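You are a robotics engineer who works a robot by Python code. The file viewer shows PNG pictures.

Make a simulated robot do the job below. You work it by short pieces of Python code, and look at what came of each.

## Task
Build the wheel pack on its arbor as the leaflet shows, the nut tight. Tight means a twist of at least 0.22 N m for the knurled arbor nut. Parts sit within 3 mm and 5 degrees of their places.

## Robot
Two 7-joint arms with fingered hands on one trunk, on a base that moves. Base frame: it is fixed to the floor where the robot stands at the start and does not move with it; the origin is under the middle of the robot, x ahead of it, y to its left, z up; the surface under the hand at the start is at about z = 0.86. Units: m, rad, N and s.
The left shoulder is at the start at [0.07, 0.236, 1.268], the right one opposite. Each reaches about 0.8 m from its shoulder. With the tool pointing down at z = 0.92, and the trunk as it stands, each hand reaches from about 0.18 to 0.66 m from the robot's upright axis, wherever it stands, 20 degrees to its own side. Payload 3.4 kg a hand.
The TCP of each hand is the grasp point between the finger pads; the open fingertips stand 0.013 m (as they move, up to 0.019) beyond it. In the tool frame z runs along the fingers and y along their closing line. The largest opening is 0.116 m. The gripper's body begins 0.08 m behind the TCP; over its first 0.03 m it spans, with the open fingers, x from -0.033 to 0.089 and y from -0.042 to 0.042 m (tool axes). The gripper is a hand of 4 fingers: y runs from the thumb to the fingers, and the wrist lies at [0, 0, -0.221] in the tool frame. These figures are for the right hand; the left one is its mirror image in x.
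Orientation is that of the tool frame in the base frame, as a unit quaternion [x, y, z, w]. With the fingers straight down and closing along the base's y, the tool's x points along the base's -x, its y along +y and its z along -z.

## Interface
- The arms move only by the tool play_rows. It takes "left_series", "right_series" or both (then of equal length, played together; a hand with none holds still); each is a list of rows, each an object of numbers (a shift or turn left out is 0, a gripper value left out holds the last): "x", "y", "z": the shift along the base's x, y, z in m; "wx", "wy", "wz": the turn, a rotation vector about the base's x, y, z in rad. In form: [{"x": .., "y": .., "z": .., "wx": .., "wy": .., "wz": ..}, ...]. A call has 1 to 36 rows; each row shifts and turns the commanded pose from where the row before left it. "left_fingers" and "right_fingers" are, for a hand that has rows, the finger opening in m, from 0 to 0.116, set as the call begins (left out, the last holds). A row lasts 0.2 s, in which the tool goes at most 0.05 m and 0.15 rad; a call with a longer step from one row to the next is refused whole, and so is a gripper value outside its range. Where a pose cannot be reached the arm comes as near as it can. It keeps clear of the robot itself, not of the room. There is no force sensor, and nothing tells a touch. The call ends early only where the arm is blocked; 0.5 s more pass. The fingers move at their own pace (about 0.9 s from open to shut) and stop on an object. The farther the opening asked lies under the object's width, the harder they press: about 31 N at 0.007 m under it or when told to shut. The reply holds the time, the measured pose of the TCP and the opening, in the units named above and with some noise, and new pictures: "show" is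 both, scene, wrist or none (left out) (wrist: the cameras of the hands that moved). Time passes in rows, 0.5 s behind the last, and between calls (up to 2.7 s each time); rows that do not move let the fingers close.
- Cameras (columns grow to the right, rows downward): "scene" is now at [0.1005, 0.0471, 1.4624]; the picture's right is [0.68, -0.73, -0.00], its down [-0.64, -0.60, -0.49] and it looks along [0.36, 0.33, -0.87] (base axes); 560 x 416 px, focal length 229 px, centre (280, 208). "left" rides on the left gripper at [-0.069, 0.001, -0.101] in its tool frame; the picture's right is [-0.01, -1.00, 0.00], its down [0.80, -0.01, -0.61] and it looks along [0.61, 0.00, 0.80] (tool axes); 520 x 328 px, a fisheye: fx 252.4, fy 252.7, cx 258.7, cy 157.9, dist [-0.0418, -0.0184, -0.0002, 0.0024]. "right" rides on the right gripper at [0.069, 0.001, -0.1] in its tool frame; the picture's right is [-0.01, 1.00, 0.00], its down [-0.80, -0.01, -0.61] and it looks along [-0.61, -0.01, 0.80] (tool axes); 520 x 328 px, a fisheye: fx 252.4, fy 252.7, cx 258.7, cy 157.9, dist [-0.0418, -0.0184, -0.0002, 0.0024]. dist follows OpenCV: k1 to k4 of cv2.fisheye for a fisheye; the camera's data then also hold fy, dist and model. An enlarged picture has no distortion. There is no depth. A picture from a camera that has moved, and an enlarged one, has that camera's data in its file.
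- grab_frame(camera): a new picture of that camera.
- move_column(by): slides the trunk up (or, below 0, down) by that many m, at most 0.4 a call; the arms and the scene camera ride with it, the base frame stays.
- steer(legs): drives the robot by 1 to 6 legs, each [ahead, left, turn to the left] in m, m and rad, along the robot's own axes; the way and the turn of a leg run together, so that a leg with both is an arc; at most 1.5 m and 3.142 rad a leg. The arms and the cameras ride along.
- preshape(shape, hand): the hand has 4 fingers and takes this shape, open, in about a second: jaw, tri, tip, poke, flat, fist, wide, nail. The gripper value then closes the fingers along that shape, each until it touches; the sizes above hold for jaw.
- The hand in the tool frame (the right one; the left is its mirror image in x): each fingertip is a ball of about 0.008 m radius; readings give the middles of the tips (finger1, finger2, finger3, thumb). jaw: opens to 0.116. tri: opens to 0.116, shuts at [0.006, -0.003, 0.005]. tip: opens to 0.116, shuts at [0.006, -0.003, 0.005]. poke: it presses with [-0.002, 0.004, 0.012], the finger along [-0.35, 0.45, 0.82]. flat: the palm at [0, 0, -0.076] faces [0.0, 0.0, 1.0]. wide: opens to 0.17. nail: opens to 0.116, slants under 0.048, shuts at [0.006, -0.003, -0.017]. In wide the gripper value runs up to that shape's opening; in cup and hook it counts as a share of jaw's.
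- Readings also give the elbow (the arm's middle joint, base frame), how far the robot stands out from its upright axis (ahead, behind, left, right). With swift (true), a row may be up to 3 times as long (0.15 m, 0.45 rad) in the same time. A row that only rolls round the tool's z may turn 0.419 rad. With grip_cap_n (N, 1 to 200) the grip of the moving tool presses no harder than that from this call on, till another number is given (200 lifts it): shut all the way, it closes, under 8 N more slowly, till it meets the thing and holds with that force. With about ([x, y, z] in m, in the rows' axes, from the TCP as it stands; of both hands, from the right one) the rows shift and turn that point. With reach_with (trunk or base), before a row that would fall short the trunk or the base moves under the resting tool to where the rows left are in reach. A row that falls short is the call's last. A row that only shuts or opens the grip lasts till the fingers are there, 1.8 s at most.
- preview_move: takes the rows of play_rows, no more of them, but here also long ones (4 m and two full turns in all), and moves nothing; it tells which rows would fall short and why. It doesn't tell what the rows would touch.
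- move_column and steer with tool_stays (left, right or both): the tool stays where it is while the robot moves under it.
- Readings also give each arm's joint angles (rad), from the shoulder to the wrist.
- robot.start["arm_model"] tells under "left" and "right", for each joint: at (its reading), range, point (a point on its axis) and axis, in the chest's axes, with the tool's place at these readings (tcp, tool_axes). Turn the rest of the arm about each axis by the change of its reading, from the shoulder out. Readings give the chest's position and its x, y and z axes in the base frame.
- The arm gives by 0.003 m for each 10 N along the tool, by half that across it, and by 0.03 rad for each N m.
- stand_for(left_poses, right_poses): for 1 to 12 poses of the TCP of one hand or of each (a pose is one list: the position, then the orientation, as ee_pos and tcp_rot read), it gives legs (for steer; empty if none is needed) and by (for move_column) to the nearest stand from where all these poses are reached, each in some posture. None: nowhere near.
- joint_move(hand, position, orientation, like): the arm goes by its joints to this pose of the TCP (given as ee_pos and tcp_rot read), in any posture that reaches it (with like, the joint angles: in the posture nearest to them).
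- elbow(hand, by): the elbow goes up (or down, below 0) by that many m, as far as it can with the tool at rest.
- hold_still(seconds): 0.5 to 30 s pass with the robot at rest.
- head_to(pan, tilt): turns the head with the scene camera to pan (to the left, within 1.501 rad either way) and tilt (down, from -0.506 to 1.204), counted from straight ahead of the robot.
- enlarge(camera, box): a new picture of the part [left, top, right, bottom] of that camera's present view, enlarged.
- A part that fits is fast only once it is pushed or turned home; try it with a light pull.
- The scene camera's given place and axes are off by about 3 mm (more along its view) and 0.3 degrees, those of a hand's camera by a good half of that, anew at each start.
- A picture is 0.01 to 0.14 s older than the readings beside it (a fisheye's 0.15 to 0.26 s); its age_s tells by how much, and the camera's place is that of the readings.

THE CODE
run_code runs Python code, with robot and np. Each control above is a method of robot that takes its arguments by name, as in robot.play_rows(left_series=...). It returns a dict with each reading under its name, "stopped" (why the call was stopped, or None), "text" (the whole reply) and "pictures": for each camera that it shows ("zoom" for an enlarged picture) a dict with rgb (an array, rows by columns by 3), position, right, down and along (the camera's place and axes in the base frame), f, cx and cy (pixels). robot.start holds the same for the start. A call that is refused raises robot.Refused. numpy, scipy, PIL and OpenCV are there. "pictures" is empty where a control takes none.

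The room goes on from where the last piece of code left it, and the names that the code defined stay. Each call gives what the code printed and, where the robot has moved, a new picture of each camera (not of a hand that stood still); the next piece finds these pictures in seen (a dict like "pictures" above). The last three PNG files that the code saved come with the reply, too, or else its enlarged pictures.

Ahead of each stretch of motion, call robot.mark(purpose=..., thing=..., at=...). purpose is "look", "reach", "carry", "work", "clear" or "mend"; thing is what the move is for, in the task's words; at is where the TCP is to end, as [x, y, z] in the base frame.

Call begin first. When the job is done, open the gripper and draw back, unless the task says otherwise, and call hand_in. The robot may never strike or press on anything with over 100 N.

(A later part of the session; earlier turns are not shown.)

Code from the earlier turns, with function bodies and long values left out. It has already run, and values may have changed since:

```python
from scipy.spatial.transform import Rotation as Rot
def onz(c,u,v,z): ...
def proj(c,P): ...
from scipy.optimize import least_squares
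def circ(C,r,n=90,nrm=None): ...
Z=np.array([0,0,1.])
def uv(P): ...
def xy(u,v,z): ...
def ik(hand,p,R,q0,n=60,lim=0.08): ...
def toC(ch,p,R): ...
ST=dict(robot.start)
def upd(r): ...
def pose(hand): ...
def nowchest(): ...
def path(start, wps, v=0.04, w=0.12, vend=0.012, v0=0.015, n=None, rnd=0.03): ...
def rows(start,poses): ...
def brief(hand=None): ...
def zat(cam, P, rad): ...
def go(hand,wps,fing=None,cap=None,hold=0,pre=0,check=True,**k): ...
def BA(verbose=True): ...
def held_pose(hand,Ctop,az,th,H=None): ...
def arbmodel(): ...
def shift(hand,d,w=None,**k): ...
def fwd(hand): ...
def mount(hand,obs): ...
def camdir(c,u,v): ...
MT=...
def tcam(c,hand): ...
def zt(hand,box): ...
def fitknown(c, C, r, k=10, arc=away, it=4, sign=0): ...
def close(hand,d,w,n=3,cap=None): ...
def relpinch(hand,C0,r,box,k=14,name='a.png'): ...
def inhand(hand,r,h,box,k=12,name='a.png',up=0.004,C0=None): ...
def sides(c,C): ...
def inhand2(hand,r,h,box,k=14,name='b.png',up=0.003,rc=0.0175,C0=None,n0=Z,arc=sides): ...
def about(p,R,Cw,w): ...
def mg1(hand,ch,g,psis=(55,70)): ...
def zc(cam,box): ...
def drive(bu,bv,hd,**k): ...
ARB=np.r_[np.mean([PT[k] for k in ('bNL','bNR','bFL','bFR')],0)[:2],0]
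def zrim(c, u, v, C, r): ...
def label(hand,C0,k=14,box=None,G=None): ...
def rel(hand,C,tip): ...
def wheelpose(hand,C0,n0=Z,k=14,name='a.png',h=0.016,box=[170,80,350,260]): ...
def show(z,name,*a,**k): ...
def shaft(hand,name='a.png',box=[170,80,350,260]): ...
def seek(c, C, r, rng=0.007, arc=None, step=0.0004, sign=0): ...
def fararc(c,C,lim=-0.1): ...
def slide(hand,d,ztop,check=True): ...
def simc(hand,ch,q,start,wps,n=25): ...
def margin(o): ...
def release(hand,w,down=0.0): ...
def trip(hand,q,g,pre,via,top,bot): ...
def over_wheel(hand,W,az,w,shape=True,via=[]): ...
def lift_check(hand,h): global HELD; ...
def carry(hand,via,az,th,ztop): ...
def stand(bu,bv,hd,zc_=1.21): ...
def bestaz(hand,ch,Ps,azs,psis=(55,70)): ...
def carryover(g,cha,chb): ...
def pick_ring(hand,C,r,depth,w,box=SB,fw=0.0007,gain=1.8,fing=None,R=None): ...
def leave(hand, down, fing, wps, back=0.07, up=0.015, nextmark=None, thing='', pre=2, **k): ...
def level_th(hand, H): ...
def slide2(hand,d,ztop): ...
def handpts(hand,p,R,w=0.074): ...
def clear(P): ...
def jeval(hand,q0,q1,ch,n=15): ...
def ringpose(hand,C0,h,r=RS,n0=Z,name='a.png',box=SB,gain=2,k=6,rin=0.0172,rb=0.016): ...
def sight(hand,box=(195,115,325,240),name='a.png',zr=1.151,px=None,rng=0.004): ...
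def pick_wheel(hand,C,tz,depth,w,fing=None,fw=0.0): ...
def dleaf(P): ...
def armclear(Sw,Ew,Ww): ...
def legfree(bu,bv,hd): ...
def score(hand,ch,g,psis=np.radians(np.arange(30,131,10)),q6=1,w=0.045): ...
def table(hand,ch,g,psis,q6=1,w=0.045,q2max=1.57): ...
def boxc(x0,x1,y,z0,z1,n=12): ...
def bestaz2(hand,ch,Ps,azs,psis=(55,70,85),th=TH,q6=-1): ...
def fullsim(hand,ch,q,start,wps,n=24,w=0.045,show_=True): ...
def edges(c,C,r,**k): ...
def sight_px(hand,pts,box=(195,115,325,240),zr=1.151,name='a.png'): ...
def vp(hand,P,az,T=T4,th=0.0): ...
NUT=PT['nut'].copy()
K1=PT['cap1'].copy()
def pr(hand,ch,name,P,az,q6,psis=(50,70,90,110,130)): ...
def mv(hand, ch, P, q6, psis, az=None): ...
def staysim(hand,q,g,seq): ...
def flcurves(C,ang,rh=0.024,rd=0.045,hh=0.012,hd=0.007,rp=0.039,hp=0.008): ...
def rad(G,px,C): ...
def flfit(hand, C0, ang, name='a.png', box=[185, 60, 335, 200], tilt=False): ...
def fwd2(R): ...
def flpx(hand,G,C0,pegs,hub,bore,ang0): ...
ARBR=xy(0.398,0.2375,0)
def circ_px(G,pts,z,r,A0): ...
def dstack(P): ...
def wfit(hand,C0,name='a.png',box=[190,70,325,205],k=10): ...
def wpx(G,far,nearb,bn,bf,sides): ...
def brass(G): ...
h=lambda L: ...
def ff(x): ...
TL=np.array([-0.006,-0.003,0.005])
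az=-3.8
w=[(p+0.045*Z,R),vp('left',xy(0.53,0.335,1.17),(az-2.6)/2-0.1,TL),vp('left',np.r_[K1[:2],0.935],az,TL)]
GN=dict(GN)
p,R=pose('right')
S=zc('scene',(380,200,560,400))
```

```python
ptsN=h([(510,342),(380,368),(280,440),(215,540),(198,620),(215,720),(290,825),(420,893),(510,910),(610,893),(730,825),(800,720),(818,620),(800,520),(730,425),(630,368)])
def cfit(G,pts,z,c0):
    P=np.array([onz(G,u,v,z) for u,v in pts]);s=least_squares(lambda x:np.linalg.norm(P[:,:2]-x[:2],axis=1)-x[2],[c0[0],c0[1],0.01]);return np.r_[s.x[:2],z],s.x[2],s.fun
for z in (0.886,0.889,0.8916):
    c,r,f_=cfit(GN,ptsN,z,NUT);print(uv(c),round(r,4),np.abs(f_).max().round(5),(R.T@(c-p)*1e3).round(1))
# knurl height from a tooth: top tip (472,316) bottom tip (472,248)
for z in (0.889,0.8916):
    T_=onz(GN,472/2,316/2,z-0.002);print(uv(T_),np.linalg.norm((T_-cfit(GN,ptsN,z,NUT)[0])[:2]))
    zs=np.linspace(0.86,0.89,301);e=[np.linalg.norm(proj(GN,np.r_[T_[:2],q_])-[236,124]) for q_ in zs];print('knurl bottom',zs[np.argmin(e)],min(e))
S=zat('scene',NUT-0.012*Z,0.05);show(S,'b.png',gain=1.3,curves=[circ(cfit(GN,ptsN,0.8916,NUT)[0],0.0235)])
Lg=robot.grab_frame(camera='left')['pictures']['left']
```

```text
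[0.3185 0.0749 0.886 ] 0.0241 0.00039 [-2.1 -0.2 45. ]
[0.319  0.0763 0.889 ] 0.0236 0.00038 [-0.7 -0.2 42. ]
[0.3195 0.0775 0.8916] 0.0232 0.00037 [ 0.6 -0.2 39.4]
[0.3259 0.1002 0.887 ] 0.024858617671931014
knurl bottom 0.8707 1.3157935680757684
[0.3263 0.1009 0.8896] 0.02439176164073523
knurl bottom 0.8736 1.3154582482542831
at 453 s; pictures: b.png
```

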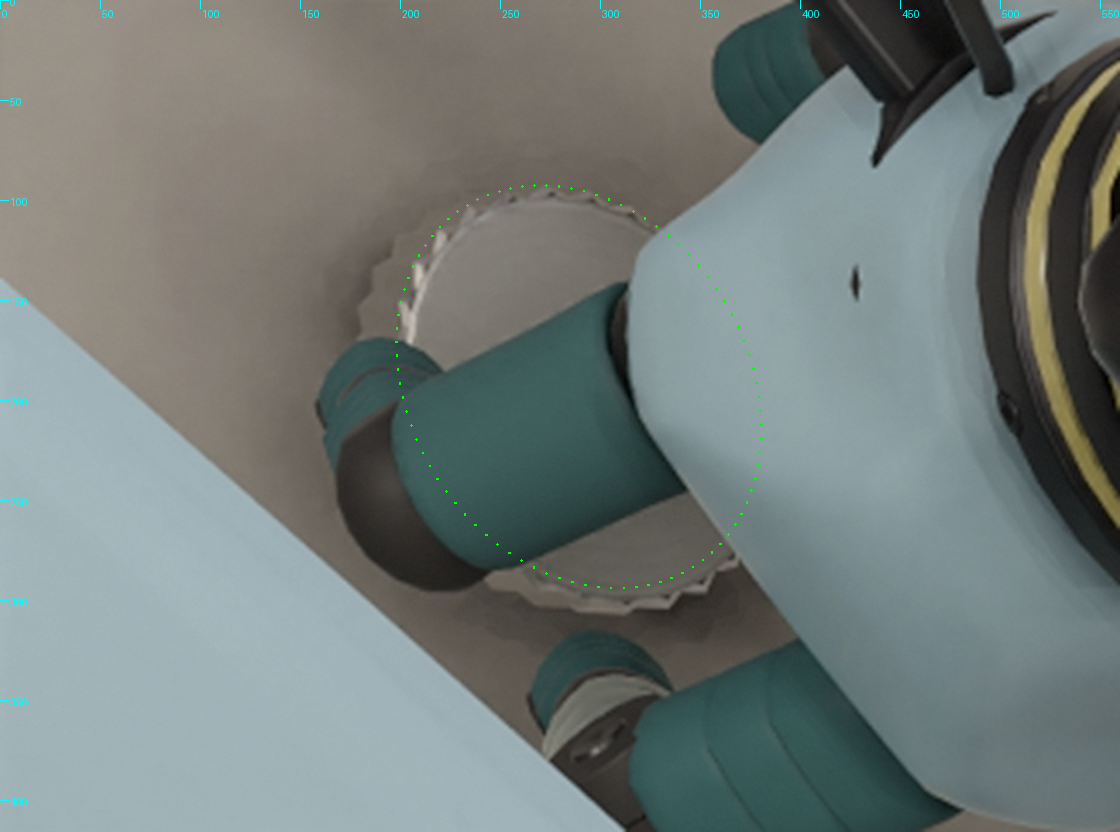

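```python
p,R=pose('right');NUT=cfit(GN,ptsN,0.890,NUT)[0]
g=vp('right',NUT-0.0095*Z,1.2)
robot.mark(purpose='reach',thing='knurled arbor nut',at=g[0].tolist())
go('right',[g],v=0.02,v0=0.012,vend=0.007,hold=1);brief('right')
GN2=zt('right',(180,70,340,230));p,R=pose('right');show(GN2,'a.png',curves=[circ(NUT,0.0234)],gain=1.3);print((R.T@(NUT-p)*1e3).round(1))
```

```text
right tcp [0.2795 0.1713 0.8854] pinch uv [0.3123 0.0568 0.8804] tilt 0.1 w 0.052 q [0.92, 0.752, -1.876, 1.915, -2.354, 1.107, -1.461] elb [ 0.23 -0.17  1.26]
t 454.5 base [-0.0443, 0.2612, 0.191] chest [-0.0373, 0.2592, 1.4011] stopped None
[ 2.1 -0.9 -4.6]
at 454 s; pictures: scene, right, a.png
```

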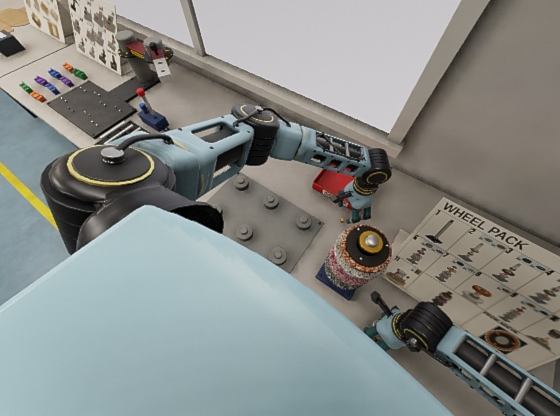

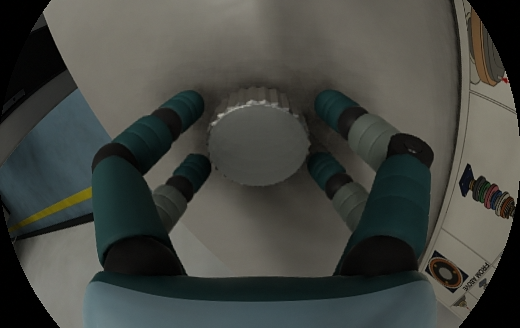

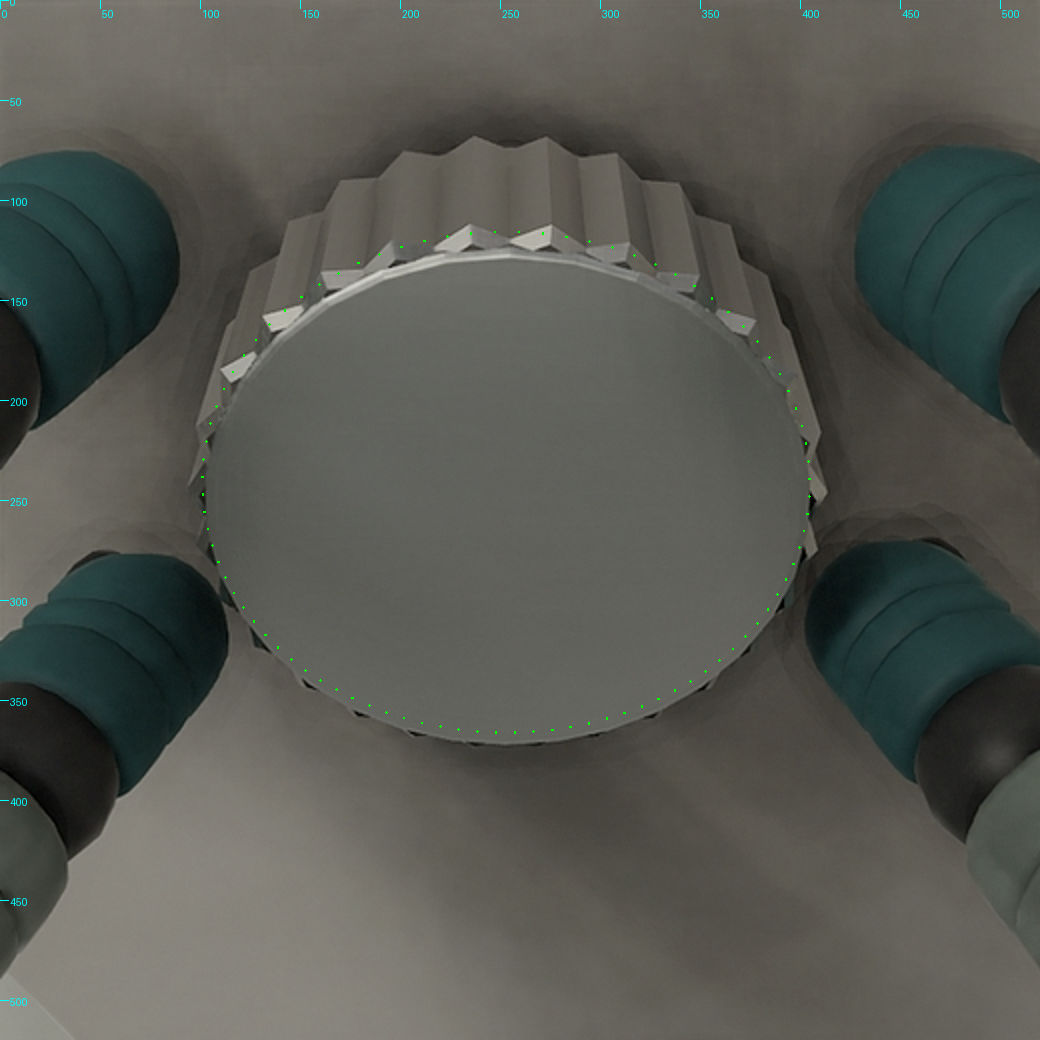

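```python
ptsN2=h([(510,250),(380,278),(280,340),(215,440),(204,500),(225,590),(300,678),(420,732),(510,744),(610,730),(720,672),(795,575),(810,490),(795,425),(730,335),(630,272)])
for z in (0.888,0.890,0.892):
    c,r,f_=cfit(GN2,ptsN2,z,NUT);print(uv(c),round(r,4),np.abs(f_).max().round(5),(R.T@(c-p)*1e3).round(1))
d=R@np.array([0,-0.0007,0])
close('right',d,0.018,n=3,cap=200);print(ST['right_fingertips'],ST['right_grip_width'])
robot.mark(purpose='carry',thing='knurled arbor nut',at=[float(ARBR[0]),float(ARBR[1]),1.17])
shift('right',[0,0,0.03],v=0.02,v0=0.01,vend=0.015);brief('right');print(ST['right_fingertips'])
GN3=zt('right',(180,70,340,230));p,R=pose('right');show(GN3,'a.png',gain=1.3)
```

```text
[0.3182 0.074  0.888 ] 0.0239 0.00024 [-0.8 -0.8 -2.6]
[0.3188 0.0754 0.89  ] 0.0234 0.00023 [ 0.7 -0.8 -4.6]
[0.3193 0.0767 0.892 ] 0.0229 0.00023 [ 2.1 -0.8 -6.6]
[[0.0181, 0.0236, 0.0042], [-0.019, 0.023, 0.0053], [-0.0189, -0.0223, 0.0041], [0.0202, -0.0203, 0.0029]] 0.0296
right tcp [0.2774 0.1729 0.9167] pinch uv [0.3108 0.059  0.9117] tilt 0.1 w 0.0299 q [0.963, 0.799, -1.857, 2.026, -2.328, 1.175, -1.447] elb [ 0.23 -0.18  1.28]
t 457.6 base [-0.0443, 0.2612, 0.191] chest [-0.037, 0.2591, 1.4011] stopped None
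[[0.0181, 0.0236, 0.0042], [-0.019, 0.024, 0.0045], [-0.0189, -0.0223, 0.0041], [0.0189, -0.0194, 0.004]]
at 458 s; pictures: scene, right, a.png
```

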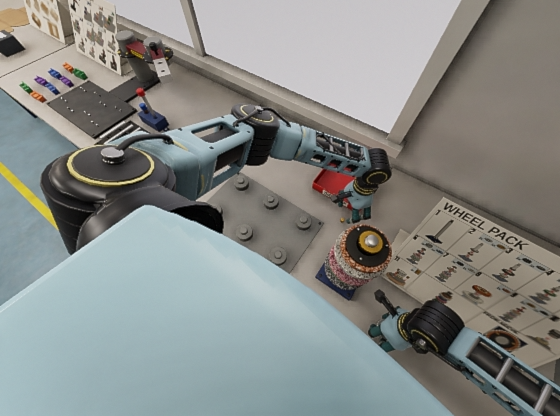

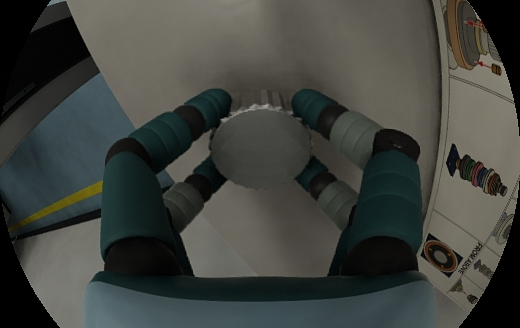

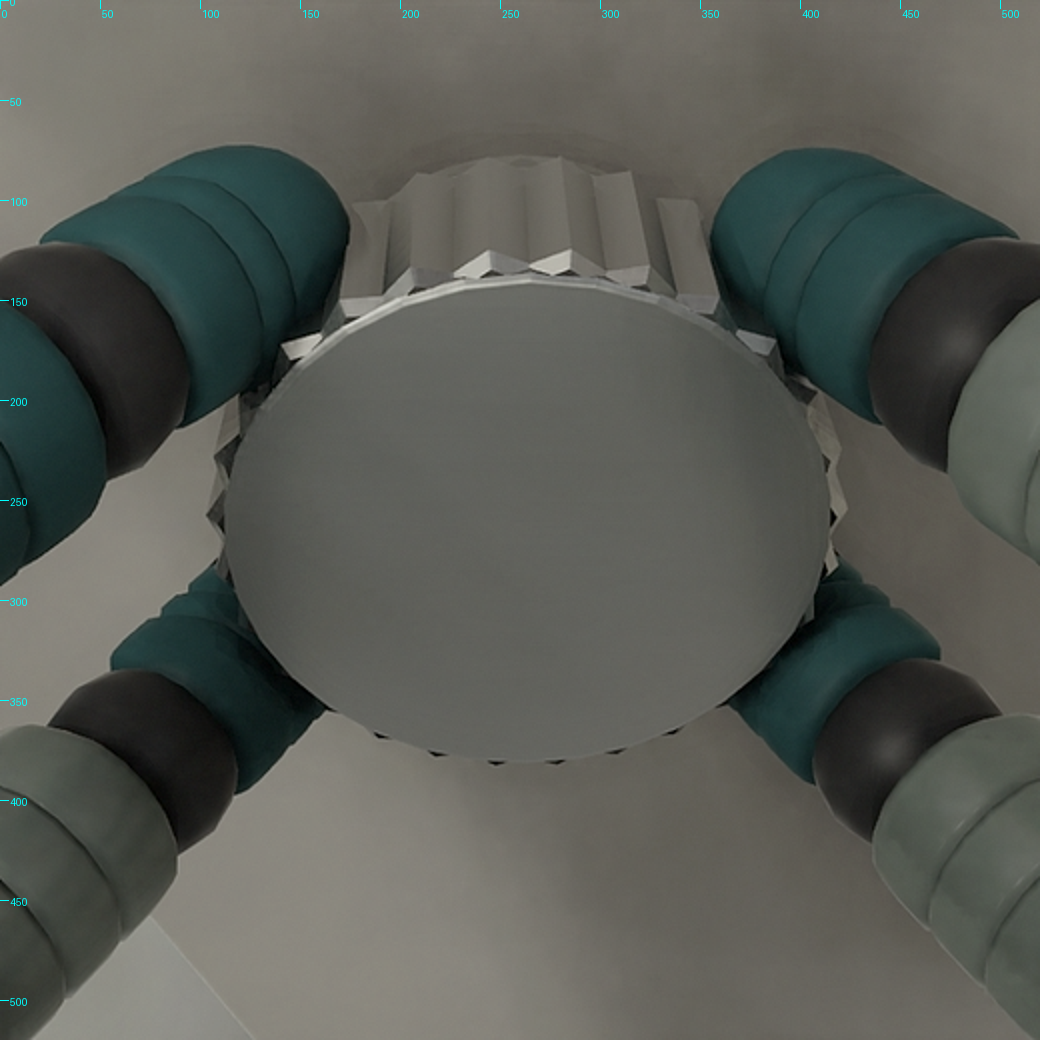

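```python
def nutres(G,C,Rn,ph,M,rim,tt,tb):
    # C top centre, Rn axes (z up), M=(r,Rt,dt,db,pitch)
    out=[]
    o=Rn.T@(G['position']-C)
    for u,v in rim:
        d=Rn.T@(onz(G,u,v,G['position'][2]-0.1)-G['position']);P=o-d*o[2]/d[2];out.append((np.hypot(*P[:2])-M[0])*6000)
    for L,dz in ((tt,M[2]),(tb,M[3])):
        for i,q in enumerate(L):
            a=ph+i*M[4];P=C+Rn@np.array([M[1]*np.cos(a),M[1]*np.sin(a),-dz]);out+=list(proj(G,P)-q)
    return np.array(out)
tt2=h([(393,241),(470,224),(552,225),(628,242),(698,275)]);tb2=h([(403,152),(474,136),(547,137),(617,153),(679,182)])
C2=cfit(GN2,ptsN2,0.890,NUT)[0];a0=np.arctan2(*(onz(GN2,*tt2[0],0.888)-C2)[1::-1])
for sg in (1,-1):
    s=least_squares(lambda x:nutres(GN2,np.r_[x[:2],0.890],np.eye(3),x[2],x[3:],ptsN2,tt2,tb2),[*C2[:2],a0,0.0234,0.0246,0.002,0.018,sg*0.21],x_scale=[1e-3,1e-3,.01,1e-3,1e-3,1e-3,1e-3,.01]);print(s.x.round(4),np.abs(s.fun).max())
    if np.abs(s.fun).max()<3: NM=s.x[3:];ph0=s.x[2]
rim3=h([(530,278),(400,300),(290,372),(235,460),(224,520),(250,620),(330,708),(430,748),(530,762),(630,745),(730,700),(810,600),(832,510),(815,440),(750,352),(650,296)])
tt3=h([(412,267),(490,250),(570,249),(647,264),(717,297)]);tb3=h([(417,172),(488,158),(562,157),(630,172),(695,200)])
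def nutfit(G,rim,tt,tb,ph0):
    p,R=pose('right');C0=p+R@np.array([0,0,-0.005])
    s=least_squares(lambda x:nutres(G,x[:3],Rot.from_rotvec([x[3],x[4],0]).as_matrix(),x[5],NM,rim,tt,tb),[*C0,0,0,ph0],x_scale=[1e-3]*3+[.01]*3)
    n=Rot.from_rotvec([s.x[3],s.x[4],0]).as_matrix()[:,2];c=R.T@(s.x[:3]-p);a=R.T@n
    print('top',(c*1e3).round(1),'axis',a.round(3),'bottom',((c-0.029*a)*1e3).round(1),np.abs(s.fun).max().round(1));return c,a
cN,aN=nutfit(GN3,rim3,tt3,tb3,ph0)
```

```text
[ 0.2788  0.172   1.8291  0.0234  0.0251  0.001   0.017  -0.2222] 1.4347863247331367
[ 0.2788  0.172   1.8291  0.0234  0.0251  0.001   0.017  -0.2222] 1.4347863513129167
top [-0.6  0.9 -6. ] axis [-0.011  0.009 -1.   ] bottom [-0.3  0.6 23. ] 1.7
at 458 s; pictures: none, as the robot has not moved
```

```python
TN=np.array([-0.0003,0.0006,0.0245])
p,R=pose('right')
w=[vp('right',xy(0.317,0.08,1.02),1.5,TN),vp('right',xy(0.335,0.125,1.178),2.15,TN),vp('right',np.r_[ARBR[:2],1.168],2.7,TN)]
q=np.array(ST['right_joint angles']);ch=nowchest()
for p_,R_ in path((p,R),w,n=18,rnd=0.04):
    q,ok=ik('right',*toC(ch,p_,R_),q,lim=0.03);b=uv(p_+R_@TN);print(b.round(3),q.round(2),ok,round(dstack(handpts('right',p_,R_,w=0.05)),3),'nut-axis',round(np.hypot(b[0]-0.398,b[1]-0.2375),3))
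rw=rows((p,R),path((p,R),w,v=0.035,v0=0.015,vend=0.008,rnd=0.04));print(len(rw),robot.preview_move(right_series=rw)['text'])
```

```text
[0.318 0.077 0.907] [ 0.99  0.81 -1.85  2.06 -2.3   1.2  -1.48] True 0.02 nut-axis 0.18
[0.318 0.077 0.932] [ 1.04  0.83 -1.84  2.13 -2.26  1.25 -1.53] True 0.017 nut-axis 0.179
[0.318 0.078 0.966] [ 1.11  0.86 -1.82  2.22 -2.19  1.31 -1.59] True 0.015 nut-axis 0.178
[0.317 0.08  0.999] [ 1.18  0.89 -1.79  2.3  -2.11  1.37 -1.66] True 0.014 nut-axis 0.177
[0.319 0.084 1.029] [ 1.24  0.89 -1.75  2.35 -2.03  1.42 -1.73] True 0.031 nut-axis 0.173
[0.321 0.09  1.055] [ 1.3   0.88 -1.71  2.38 -1.94  1.47 -1.81] True 0.049 nut-axis 0.166
[0.324 0.097 1.08 ] [ 1.35  0.85 -1.66  2.39 -1.86  1.51 -1.89] True 0.045 nut-axis 0.159
[0.327 0.104 1.106] [ 1.41  0.82 -1.62  2.4  -1.77  1.54 -1.97] True 0.035 nut-axis 0.151
[0.33  0.112 1.131] [ 1.46  0.79 -1.56  2.39 -1.68  1.58 -2.06] True 0.037 nut-axis 0.143
[0.333 0.119 1.155] [ 1.51  0.76 -1.51  2.37 -1.59  1.62 -2.14] True 0.053 nut-axis 0.136
[0.338 0.131 1.171] [ 1.54  0.7  -1.48  2.33 -1.54  1.64 -2.23] True 0.042 nut-axis 0.122
[0.348 0.148 1.176] [ 1.55  0.62 -1.47  2.27 -1.53  1.65 -2.32] True 0.027 nut-axis 0.102
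[0.36  0.169 1.174] [ 1.55  0.53 -1.48  2.18 -1.55  1.65 -2.41] True 0.016 nut-axis 0.078
[0.372 0.19  1.172] [ 1.55  0.44 -1.49  2.1  -1.56  1.64 -2.52] True 0.014 nut-axis 0.054
[0.381 0.208 1.171] [ 1.55  0.37 -1.5   2.02 -1.57  1.64 -2.61] True 0.013 nut-axis 0.034
[0.389 0.221 1.169] [ 1.55  0.32 -1.5   1.96 -1.57  1.64 -2.68] True 0.019 nut-axis 0.018
[0.395 0.231 1.168] [ 1.55  0.28 -1.51  1.91 -1.57  1.63 -2.74] True 0.027 nut-axis 0.007
[0.398 0.238 1.168] [ 1.55  0.25 -1.51  1.88 -1.58  1.63 -2.77] True 0.032 nut-axis 0.0
17 every row is in reach
right fingertips at the last pose, as now bent (base frame): [[0.286, 0.376, 1.188], [0.324, 0.373, 1.187], [0.318, 0.327, 1.188], [0.281, 0.333, 1.188]]
at 458 s; pictures: scene
```

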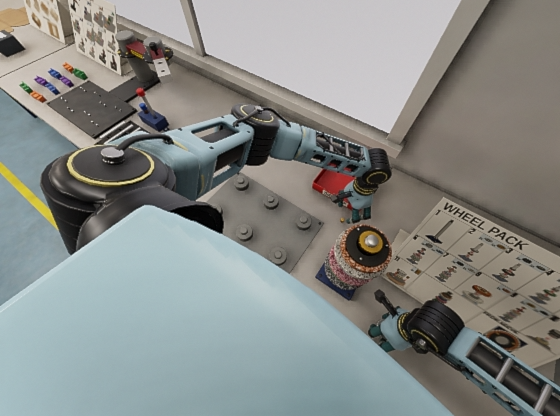

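```python
w=[vp('right',xy(0.315,0.068,1.02),1.6,TN),vp('right',xy(0.333,0.12,1.178),2.2,TN),vp('right',np.r_[ARBR[:2],1.166],2.7,TN)]
go('right',w,v=0.035,v0=0.015,vend=0.008,rnd=0.04,hold=2);brief('right');print(ST['right_fingertips']);print(ST['text'])
p,R=pose('right')
G=zt('right',(170,20,350,200));show(G,'a.png',gain=1.5,curves=[circ(p+R@cN,0.0234)])
S=zat('scene',np.r_[ARB[:2],1.155],0.06);show(S,'b.png',gain=1.5)
```

```text
right tcp [0.3011 0.3514 1.1903] pinch uv [0.4137 0.2305 1.1852] tilt 0.2 w 0.0298 q [1.574, 0.264, -1.529, 1.908, -1.553, 1.607, -2.759] elb [ 0.35 -0.06  1.4 ]
t 462.8 base [-0.0443, 0.2612, 0.191] chest [-0.0346, 0.2597, 1.3973] stopped None
[[0.0186, 0.0212, 0.0038], [-0.0192, 0.023, 0.0042], [-0.0189, -0.0223, 0.0041], [0.0198, -0.0202, 0.0041]]
t: 462.8
left_ee_pos: [0.4386, 0.4753, 0.9412]
left_tcp_rot: [0.986, -0.166, 0.001, 0.001]
left_grip_width: 0.0463
left_shape: wide
left_fingertips: [[-0.0183, 0.0306, 0.0032], [0.0193, 0.0311, 0.0043], [0.0192, -0.0324, 0.0054], [-0.0192, -0.0312, 0.0054]]
left_joint angles: [1.096, 0.408, -1.597, 1.204, 1.223, -1.216, -1.229]
left_elbow: [0.201, 0.6289, 1.2787]
right_ee_pos: [0.3011, 0.3514, 1.1903]
right_tcp_rot: [0.06, 0.998, 0.0, -0.002]
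right_grip_width: 0.0298
right_shape: jaw
right_fingertips: [[0.0186, 0.0212, 0.0038], [-0.0192, 0.023, 0.0042], [-0.0189, -0.0223, 0.0041], [0.0198, -0.0202, 0.0041]]
right_joint angles: [1.574, 0.264, -1.529, 1.908, -1.553, 1.607, -2.759]
right_elbow: [0.348, 0.0515, 1.4007]
right joints allow a turn about the tool's z of: [5.76, -0.175]
trunk travel left (down, up): [-0.907, 0.033]
robot x, y, heading: [-0.0443, 0.2612, 0.191]
stands out: [0.567, 0.263, 0.385, 0.33]
chest position: [-0.0346, 0.2597, 1.3973]
chest axes: [[0.9821, 0.1885, -0.0033], [-0.1885, 0.9821, -0.0005], [0.0032, 0.0011, 1.0]]
head pan, tilt: [0.754, 1.059]
at 463 s; pictures: scene, right, a.png, b.png
```

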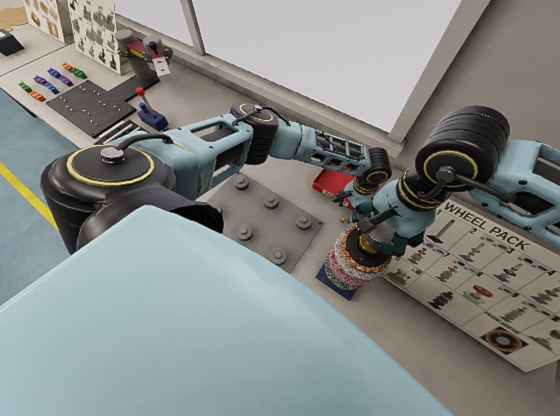

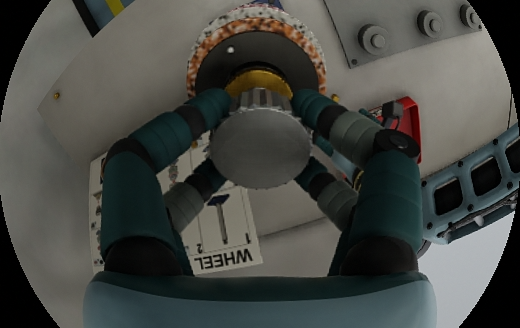

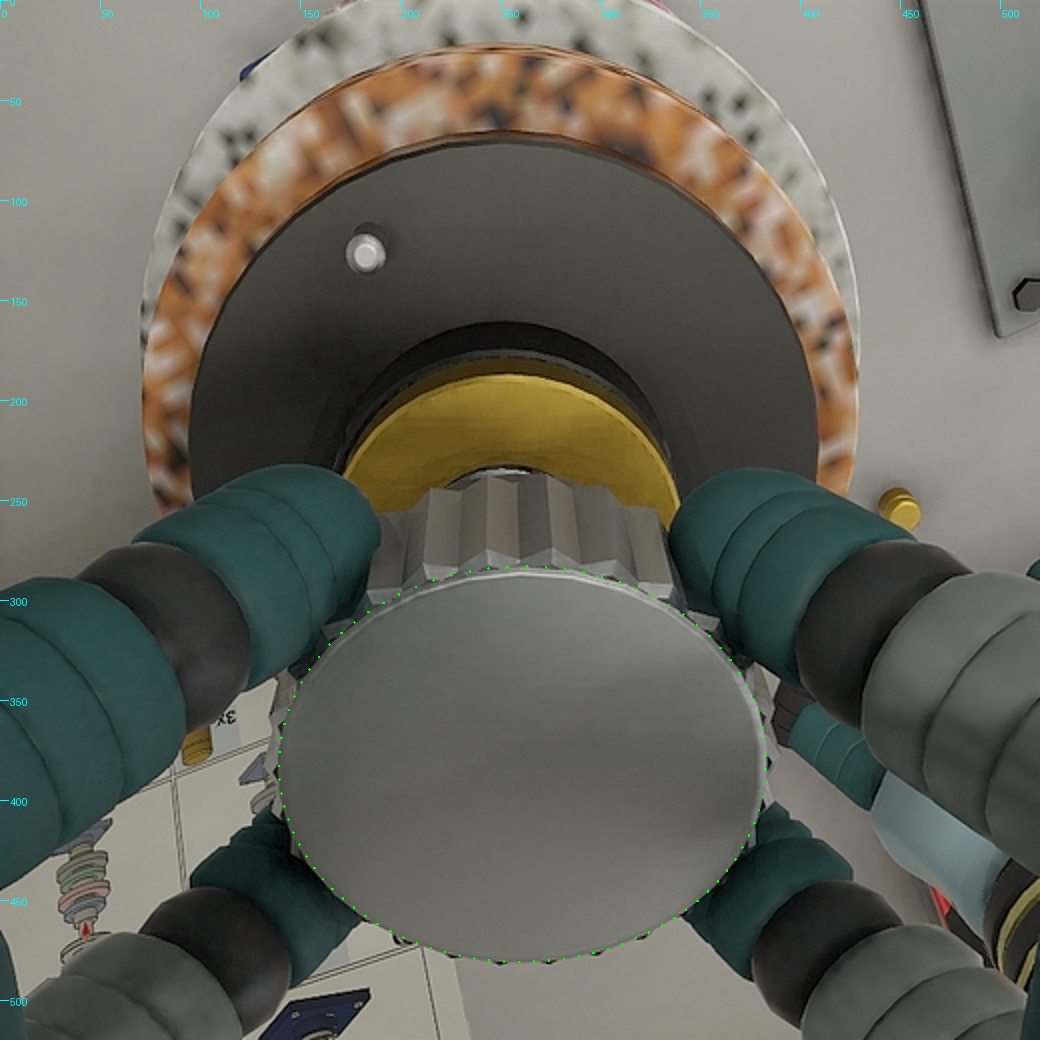

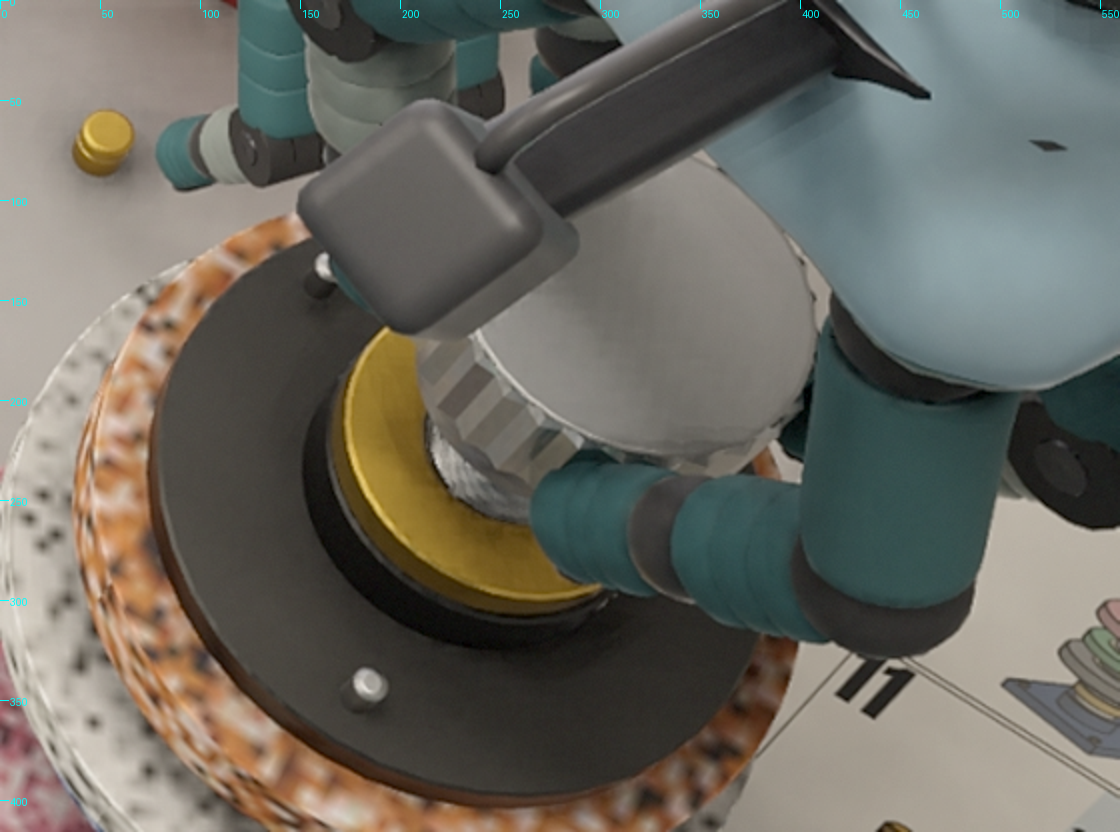

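```python
def axfit(G,disc,wash,hand='right',zprior=None):
    def ff(c): return np.array([rad(G,q,c-0.0136*Z)-0.0467 for q in disc]+[rad(G,q,c+0.0058*Z)-0.024 for q in wash]+([] if zprior is None else [(c[2]-zprior)*0.2]))
    s=least_squares(ff,[ARBR[0],ARBR[1],1.13],x_scale=0.001);p,R=pose(hand)
    print('hub top',uv(s.x),'tool',(R.T@(s.x-p)*1e3).round(1),(s.fun*1e3).round(1));return s.x
A=axfit(G,h([(505,142),(380,163),(280,230),(212,330),(189,440),(640,168),(740,240),(800,345),(818,450)]),h([(505,375),(420,398),(365,445),(590,395),(650,448),(675,500)]))
G6=zt('right',(200,75,320,195));show(G6,'a.png',gain=1.5,curves=[circ(p+R@cN,0.0234),circ(A+0.0065*Z,0.0135)])
show(S,'b.png',gain=1.5,curves=[circ(p+R@cN,0.0234),circ(A+0.0058*Z,0.024),circ(A-0.0136*Z,0.0467)])
```

```text
hub top [0.3993 0.2361 1.132 ] tool [-3.8 -1.  58.3] [ 0.   0.4  0.2  0.  -0.1  0.4  0.3 -0.3 -0.4 -0.1 -0.4 -0.6  0.  -0.2 -0.1]
at 463 s; pictures: a.png, b.png
```

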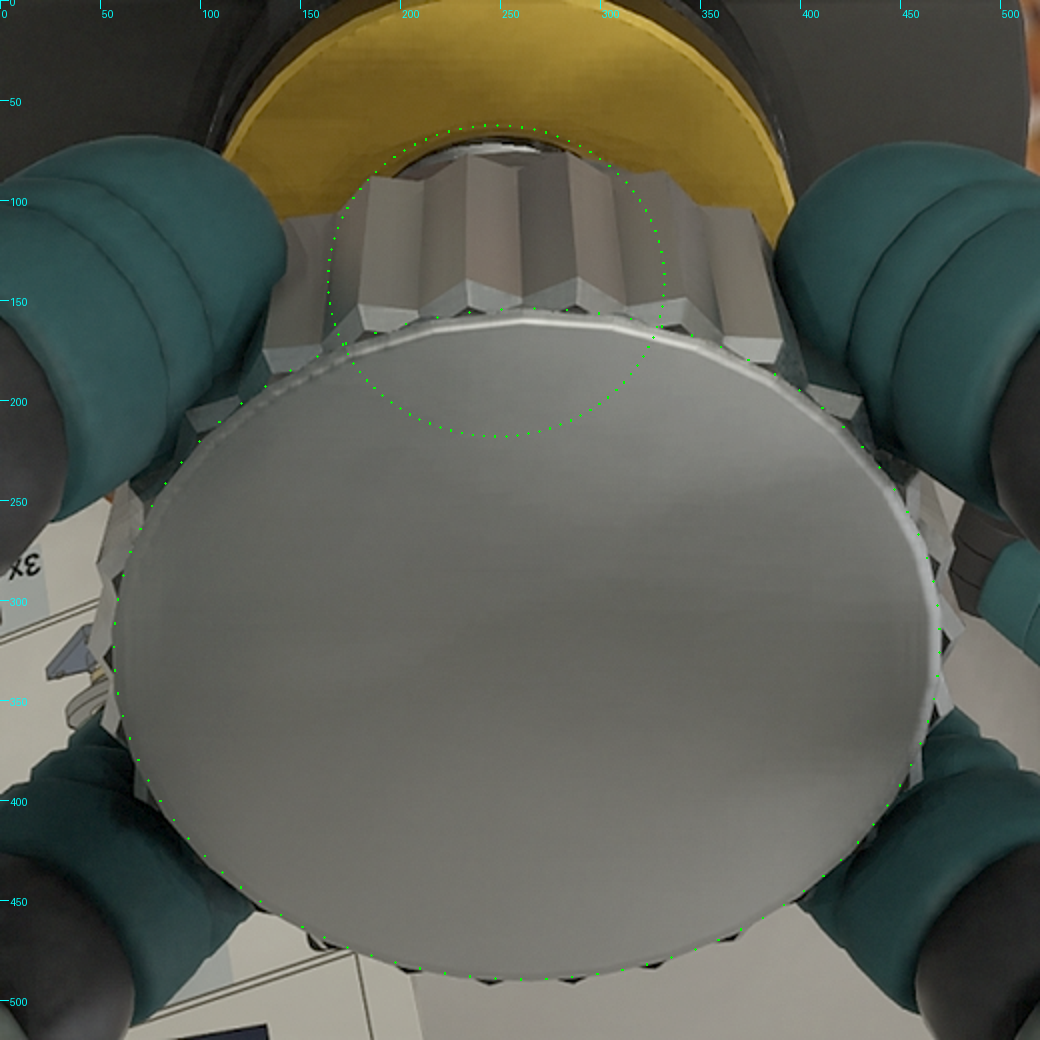

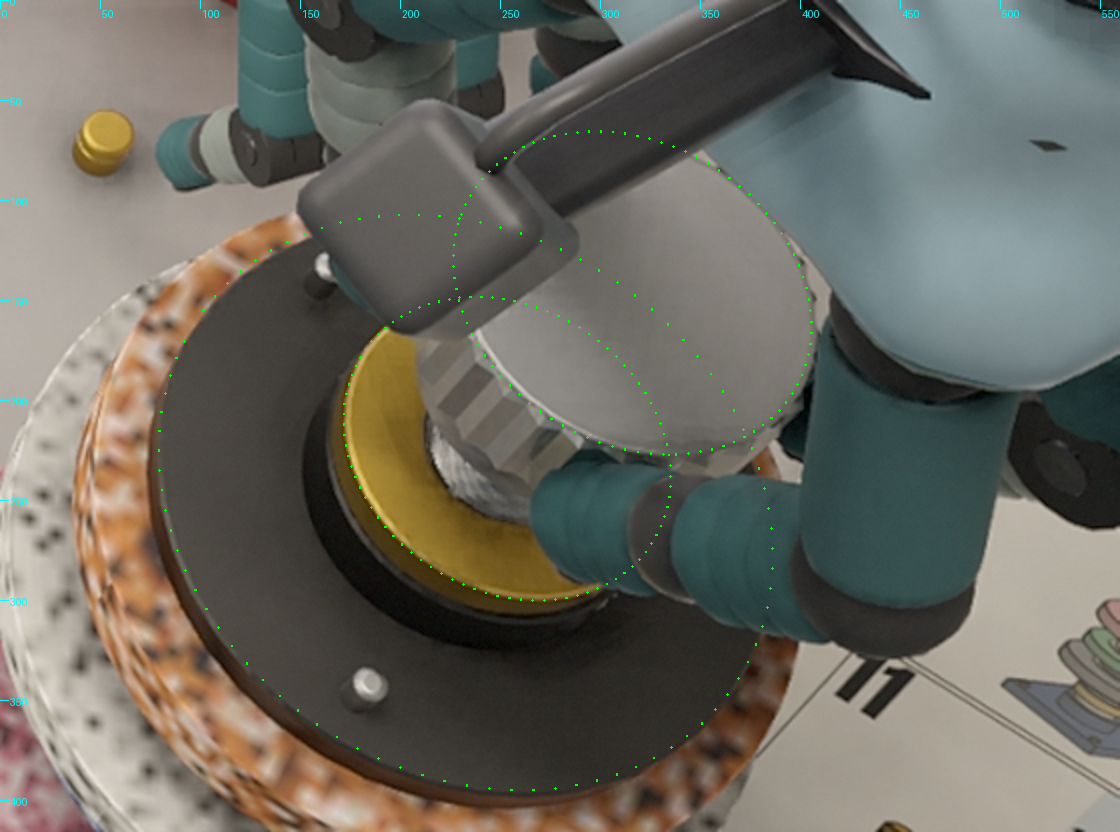

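```python
d=R@np.array([-0.0037,-0.0016,0]);d[2]=0
upd(robot.play_rows(right_series=[dict(x=d[0]*0.6,y=d[1]*0.6,z=-0.004),dict(x=d[0]*0.4,y=d[1]*0.4,z=-0.005),dict(z=-0.003),dict(x=0.),dict(x=0.)]))
brief('right');p,R=pose('right')
G=zt('right',(175,15,345,135));show(G,'a.png',gain=1.6)
G6=zt('right',(200,75,320,195));show(G6,'c.png',gain=1.5,curves=[circ(p+R@cN,0.0234)])
S=zat('scene',np.r_[ARB[:2],1.15],0.04);show(S,'b.png',gain=1.5,curves=[circ(p+R@cN,0.0234),circ(A+0.0058*Z,0.024)])
```

```text
right tcp [0.3061 0.349  1.1782] pinch uv [0.4177 0.2266 1.1731] tilt 0.2 w 0.0298 q [1.557, 0.279, -1.548, 1.908, -1.578, 1.59, -2.777] elb [ 0.34 -0.07  1.4 ]
t 464.5 base [-0.0443, 0.2612, 0.191] chest [-0.0346, 0.2597, 1.3973] stopped None
at 465 s; pictures: scene, right, a.png, c.png, b.png
```

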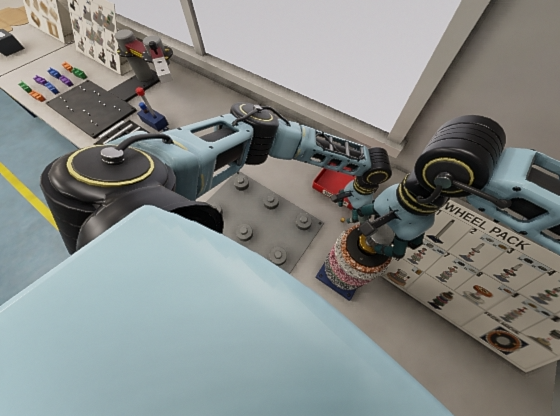

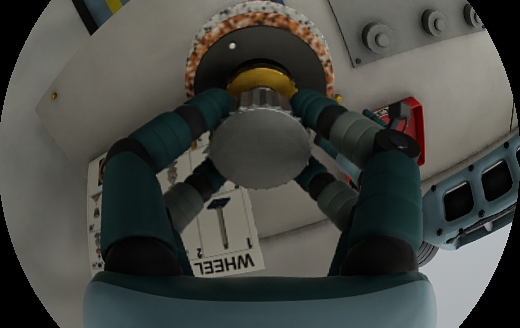

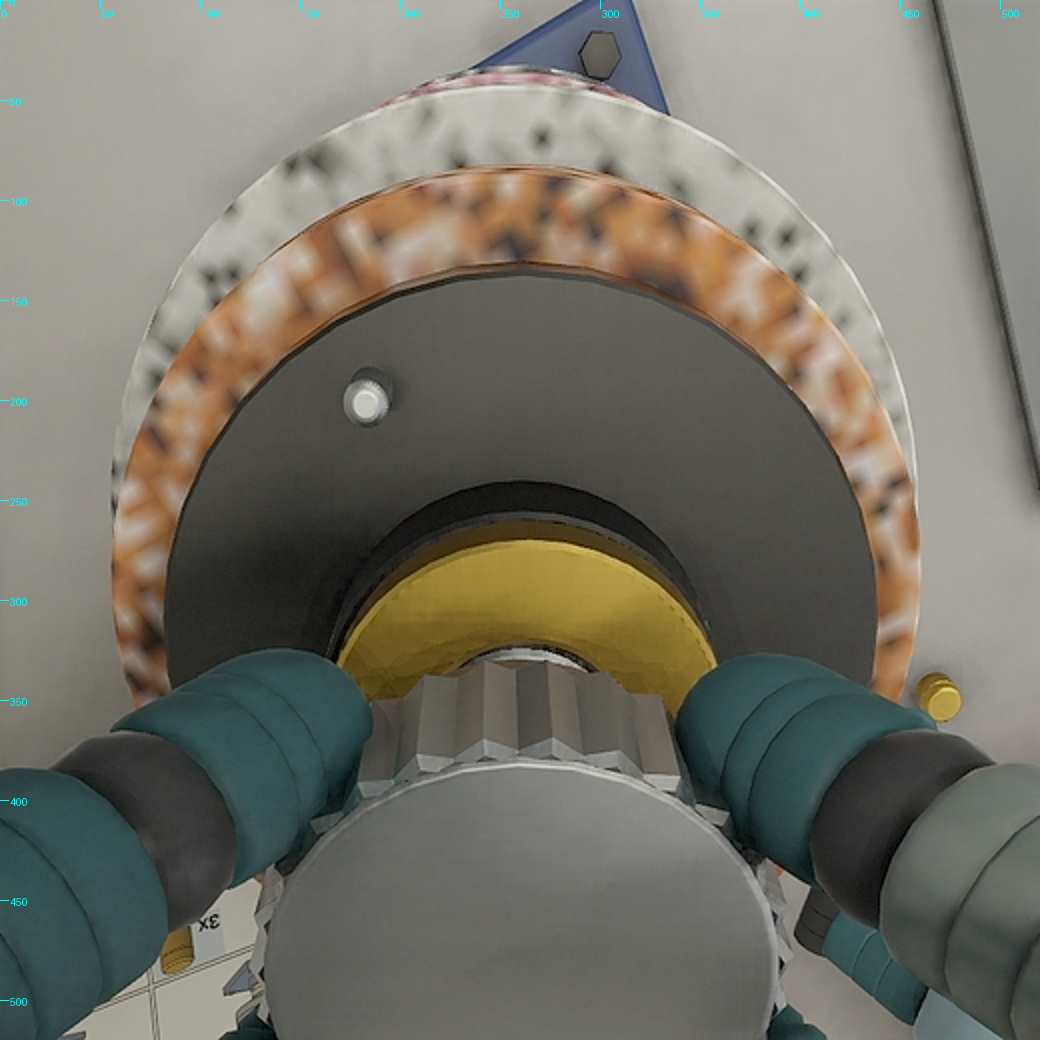

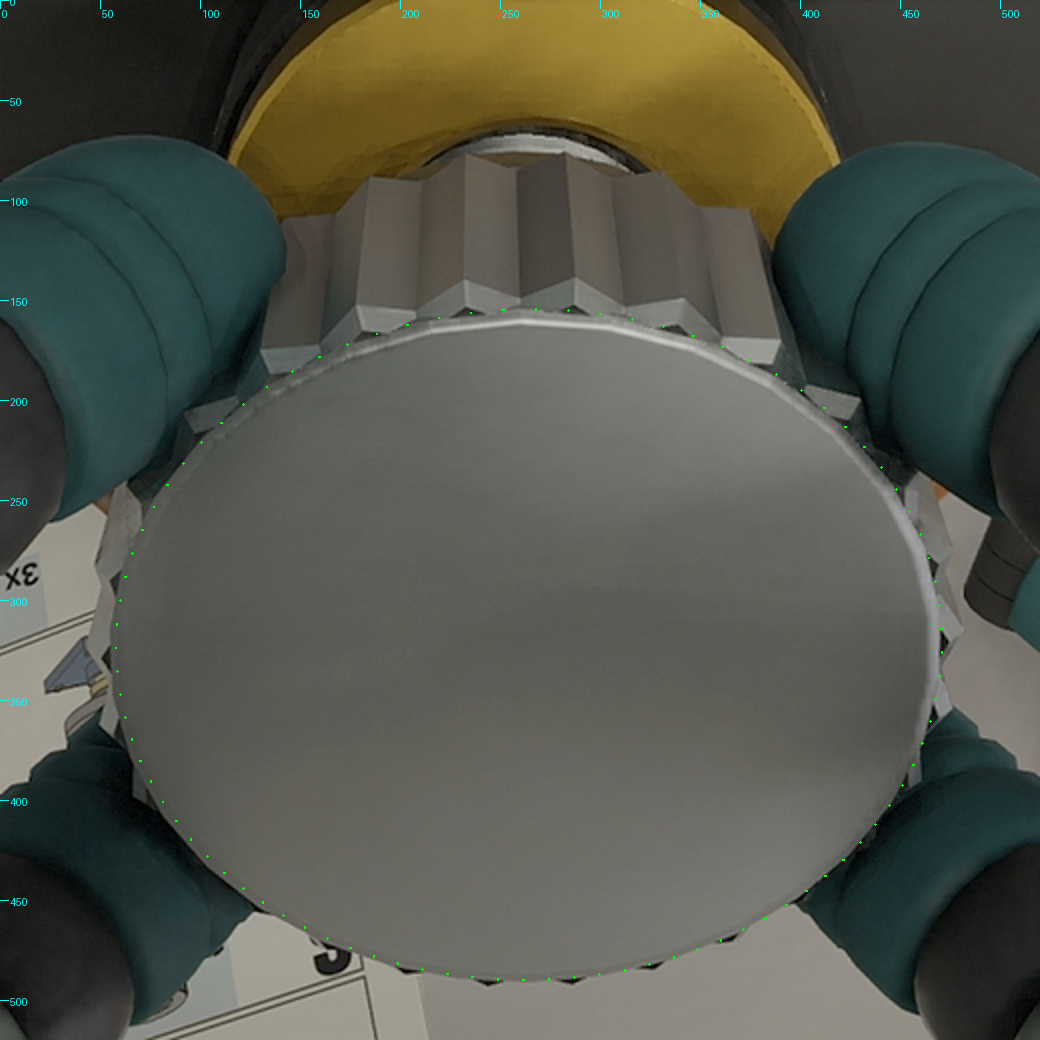

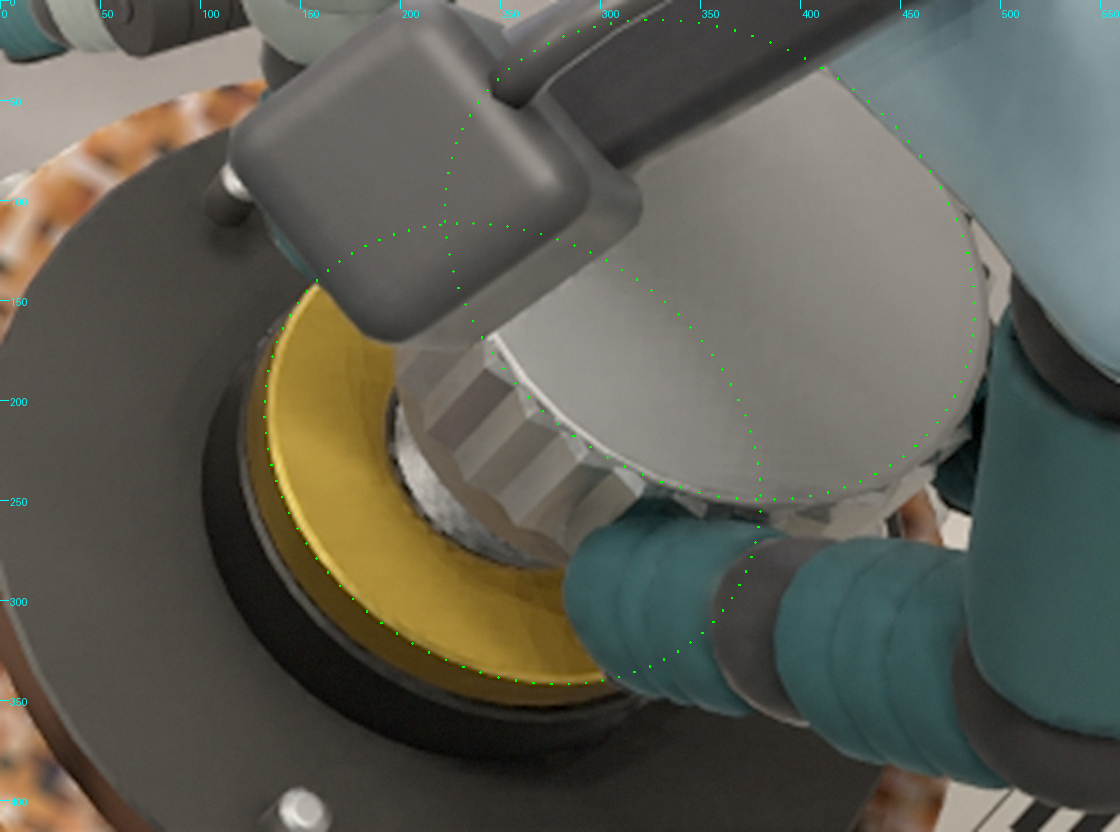

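```python
A2=axfit(G,h([(525,276),(390,297),(280,368),(205,470),(168,600),(660,302),(770,378),(845,480),(874,600)]),h([(530,540),(440,562),(370,615),(620,560),(690,620)]))
A2b=axfit(G,h([(525,276),(390,297),(280,368),(205,470),(168,600),(660,302),(770,378),(845,480),(874,600)]),h([(530,540),(440,562),(370,615),(620,560),(690,620)]),zprior=1.130)
rim4=h([(525,311),(380,335),(250,410),(150,520),(110,660),(150,800),(270,910),(400,965),(525,981),(660,962),(790,905),(900,790),(940,650),(905,510),(820,405),(690,337)])
tt4=h([(357,306),(464,280),(575,278),(683,298),(781,339)]);tb4=h([(369,177),(467,153),(567,152),(663,172),(750,209)])
a0=np.arctan2(*(onz(G6,*tt4[0],p[2]+0.005)-p)[1::-1])
cN,aN=nutfit(G6,rim4,tt4,tb4,a0)
for zr in (1.130,1.132):
    P=onz(G6,535/2,131/2,zr+0.0058);print('thread near side at washer level',(R.T@(P-p)*1e3).round(1))
```

```text
hub top [0.4001 0.2364 1.1297] tool [ 0.9  1.3 48.5] [ 0.1  0.5  0.2 -0.1  0.   0.1 -0.3 -0.1 -0.3 -0.  -0.5 -0.5  0.2  0.2]
hub top [0.4    0.2364 1.1297] tool [ 0.9  1.3 48.5] [ 0.1  0.5  0.2 -0.1  0.   0.1 -0.3 -0.1 -0.3 -0.  -0.5 -0.5  0.2  0.2 -0.1]
top [-0.7  0.8 -6.3] axis [-0.005  0.006 -1.   ] bottom [-0.6  0.6 22.7] 2.1
thread near side at washer level [13.   1.9 42.5]
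thread near side at washer level [13.8  1.9 40.5]
at 465 s; pictures: none, as the robot has not moved
```

```python
d=R@np.array([0.00125,0.00115,0]);d[2]=0
upd(robot.play_rows(right_series=[dict(x=d[0],y=d[1],z=-0.002),dict(z=-0.002),dict(z=-0.002),dict(z=-0.002),dict(x=0.),dict(x=0.)]))
brief('right');p,R=pose('right');print(ST['right_fingertips'])
G=zt('right',(175,15,345,135));show(G,'a.png',gain=1.6,curves=[circ(A2+0.0058*Z,0.024),circ(A2-0.0136*Z,0.0467)])
G6=zt('right',(200,75,320,195));show(G6,'c.png',gain=1.5,curves=[circ(p+R@cN,0.0234)])
S=zat('scene',np.r_[ARB[:2],1.15],0.04);show(S,'b.png',gain=1.5,curves=[circ(p+R@cN,0.0234),circ(A+0.0058*Z,0.024)])
```

```text
right tcp [0.3034 0.3497 1.1734] pinch uv [0.4154 0.2282 1.1685] tilt 0.3 w 0.0306 q [1.55, 0.271, -1.56, 1.901, -1.592, 1.581, -2.773] elb [ 0.34 -0.06  1.39]
t 466.4 base [-0.0444, 0.2612, 0.191] chest [-0.0371, 0.26, 1.3974] stopped None
[[0.019, 0.0212, 0.0041], [-0.0199, 0.0222, 0.0035], [-0.0187, -0.0234, 0.0047], [0.0202, -0.0213, 0.0042]]
at 466 s; pictures: scene, right, a.png, c.png, b.png
```

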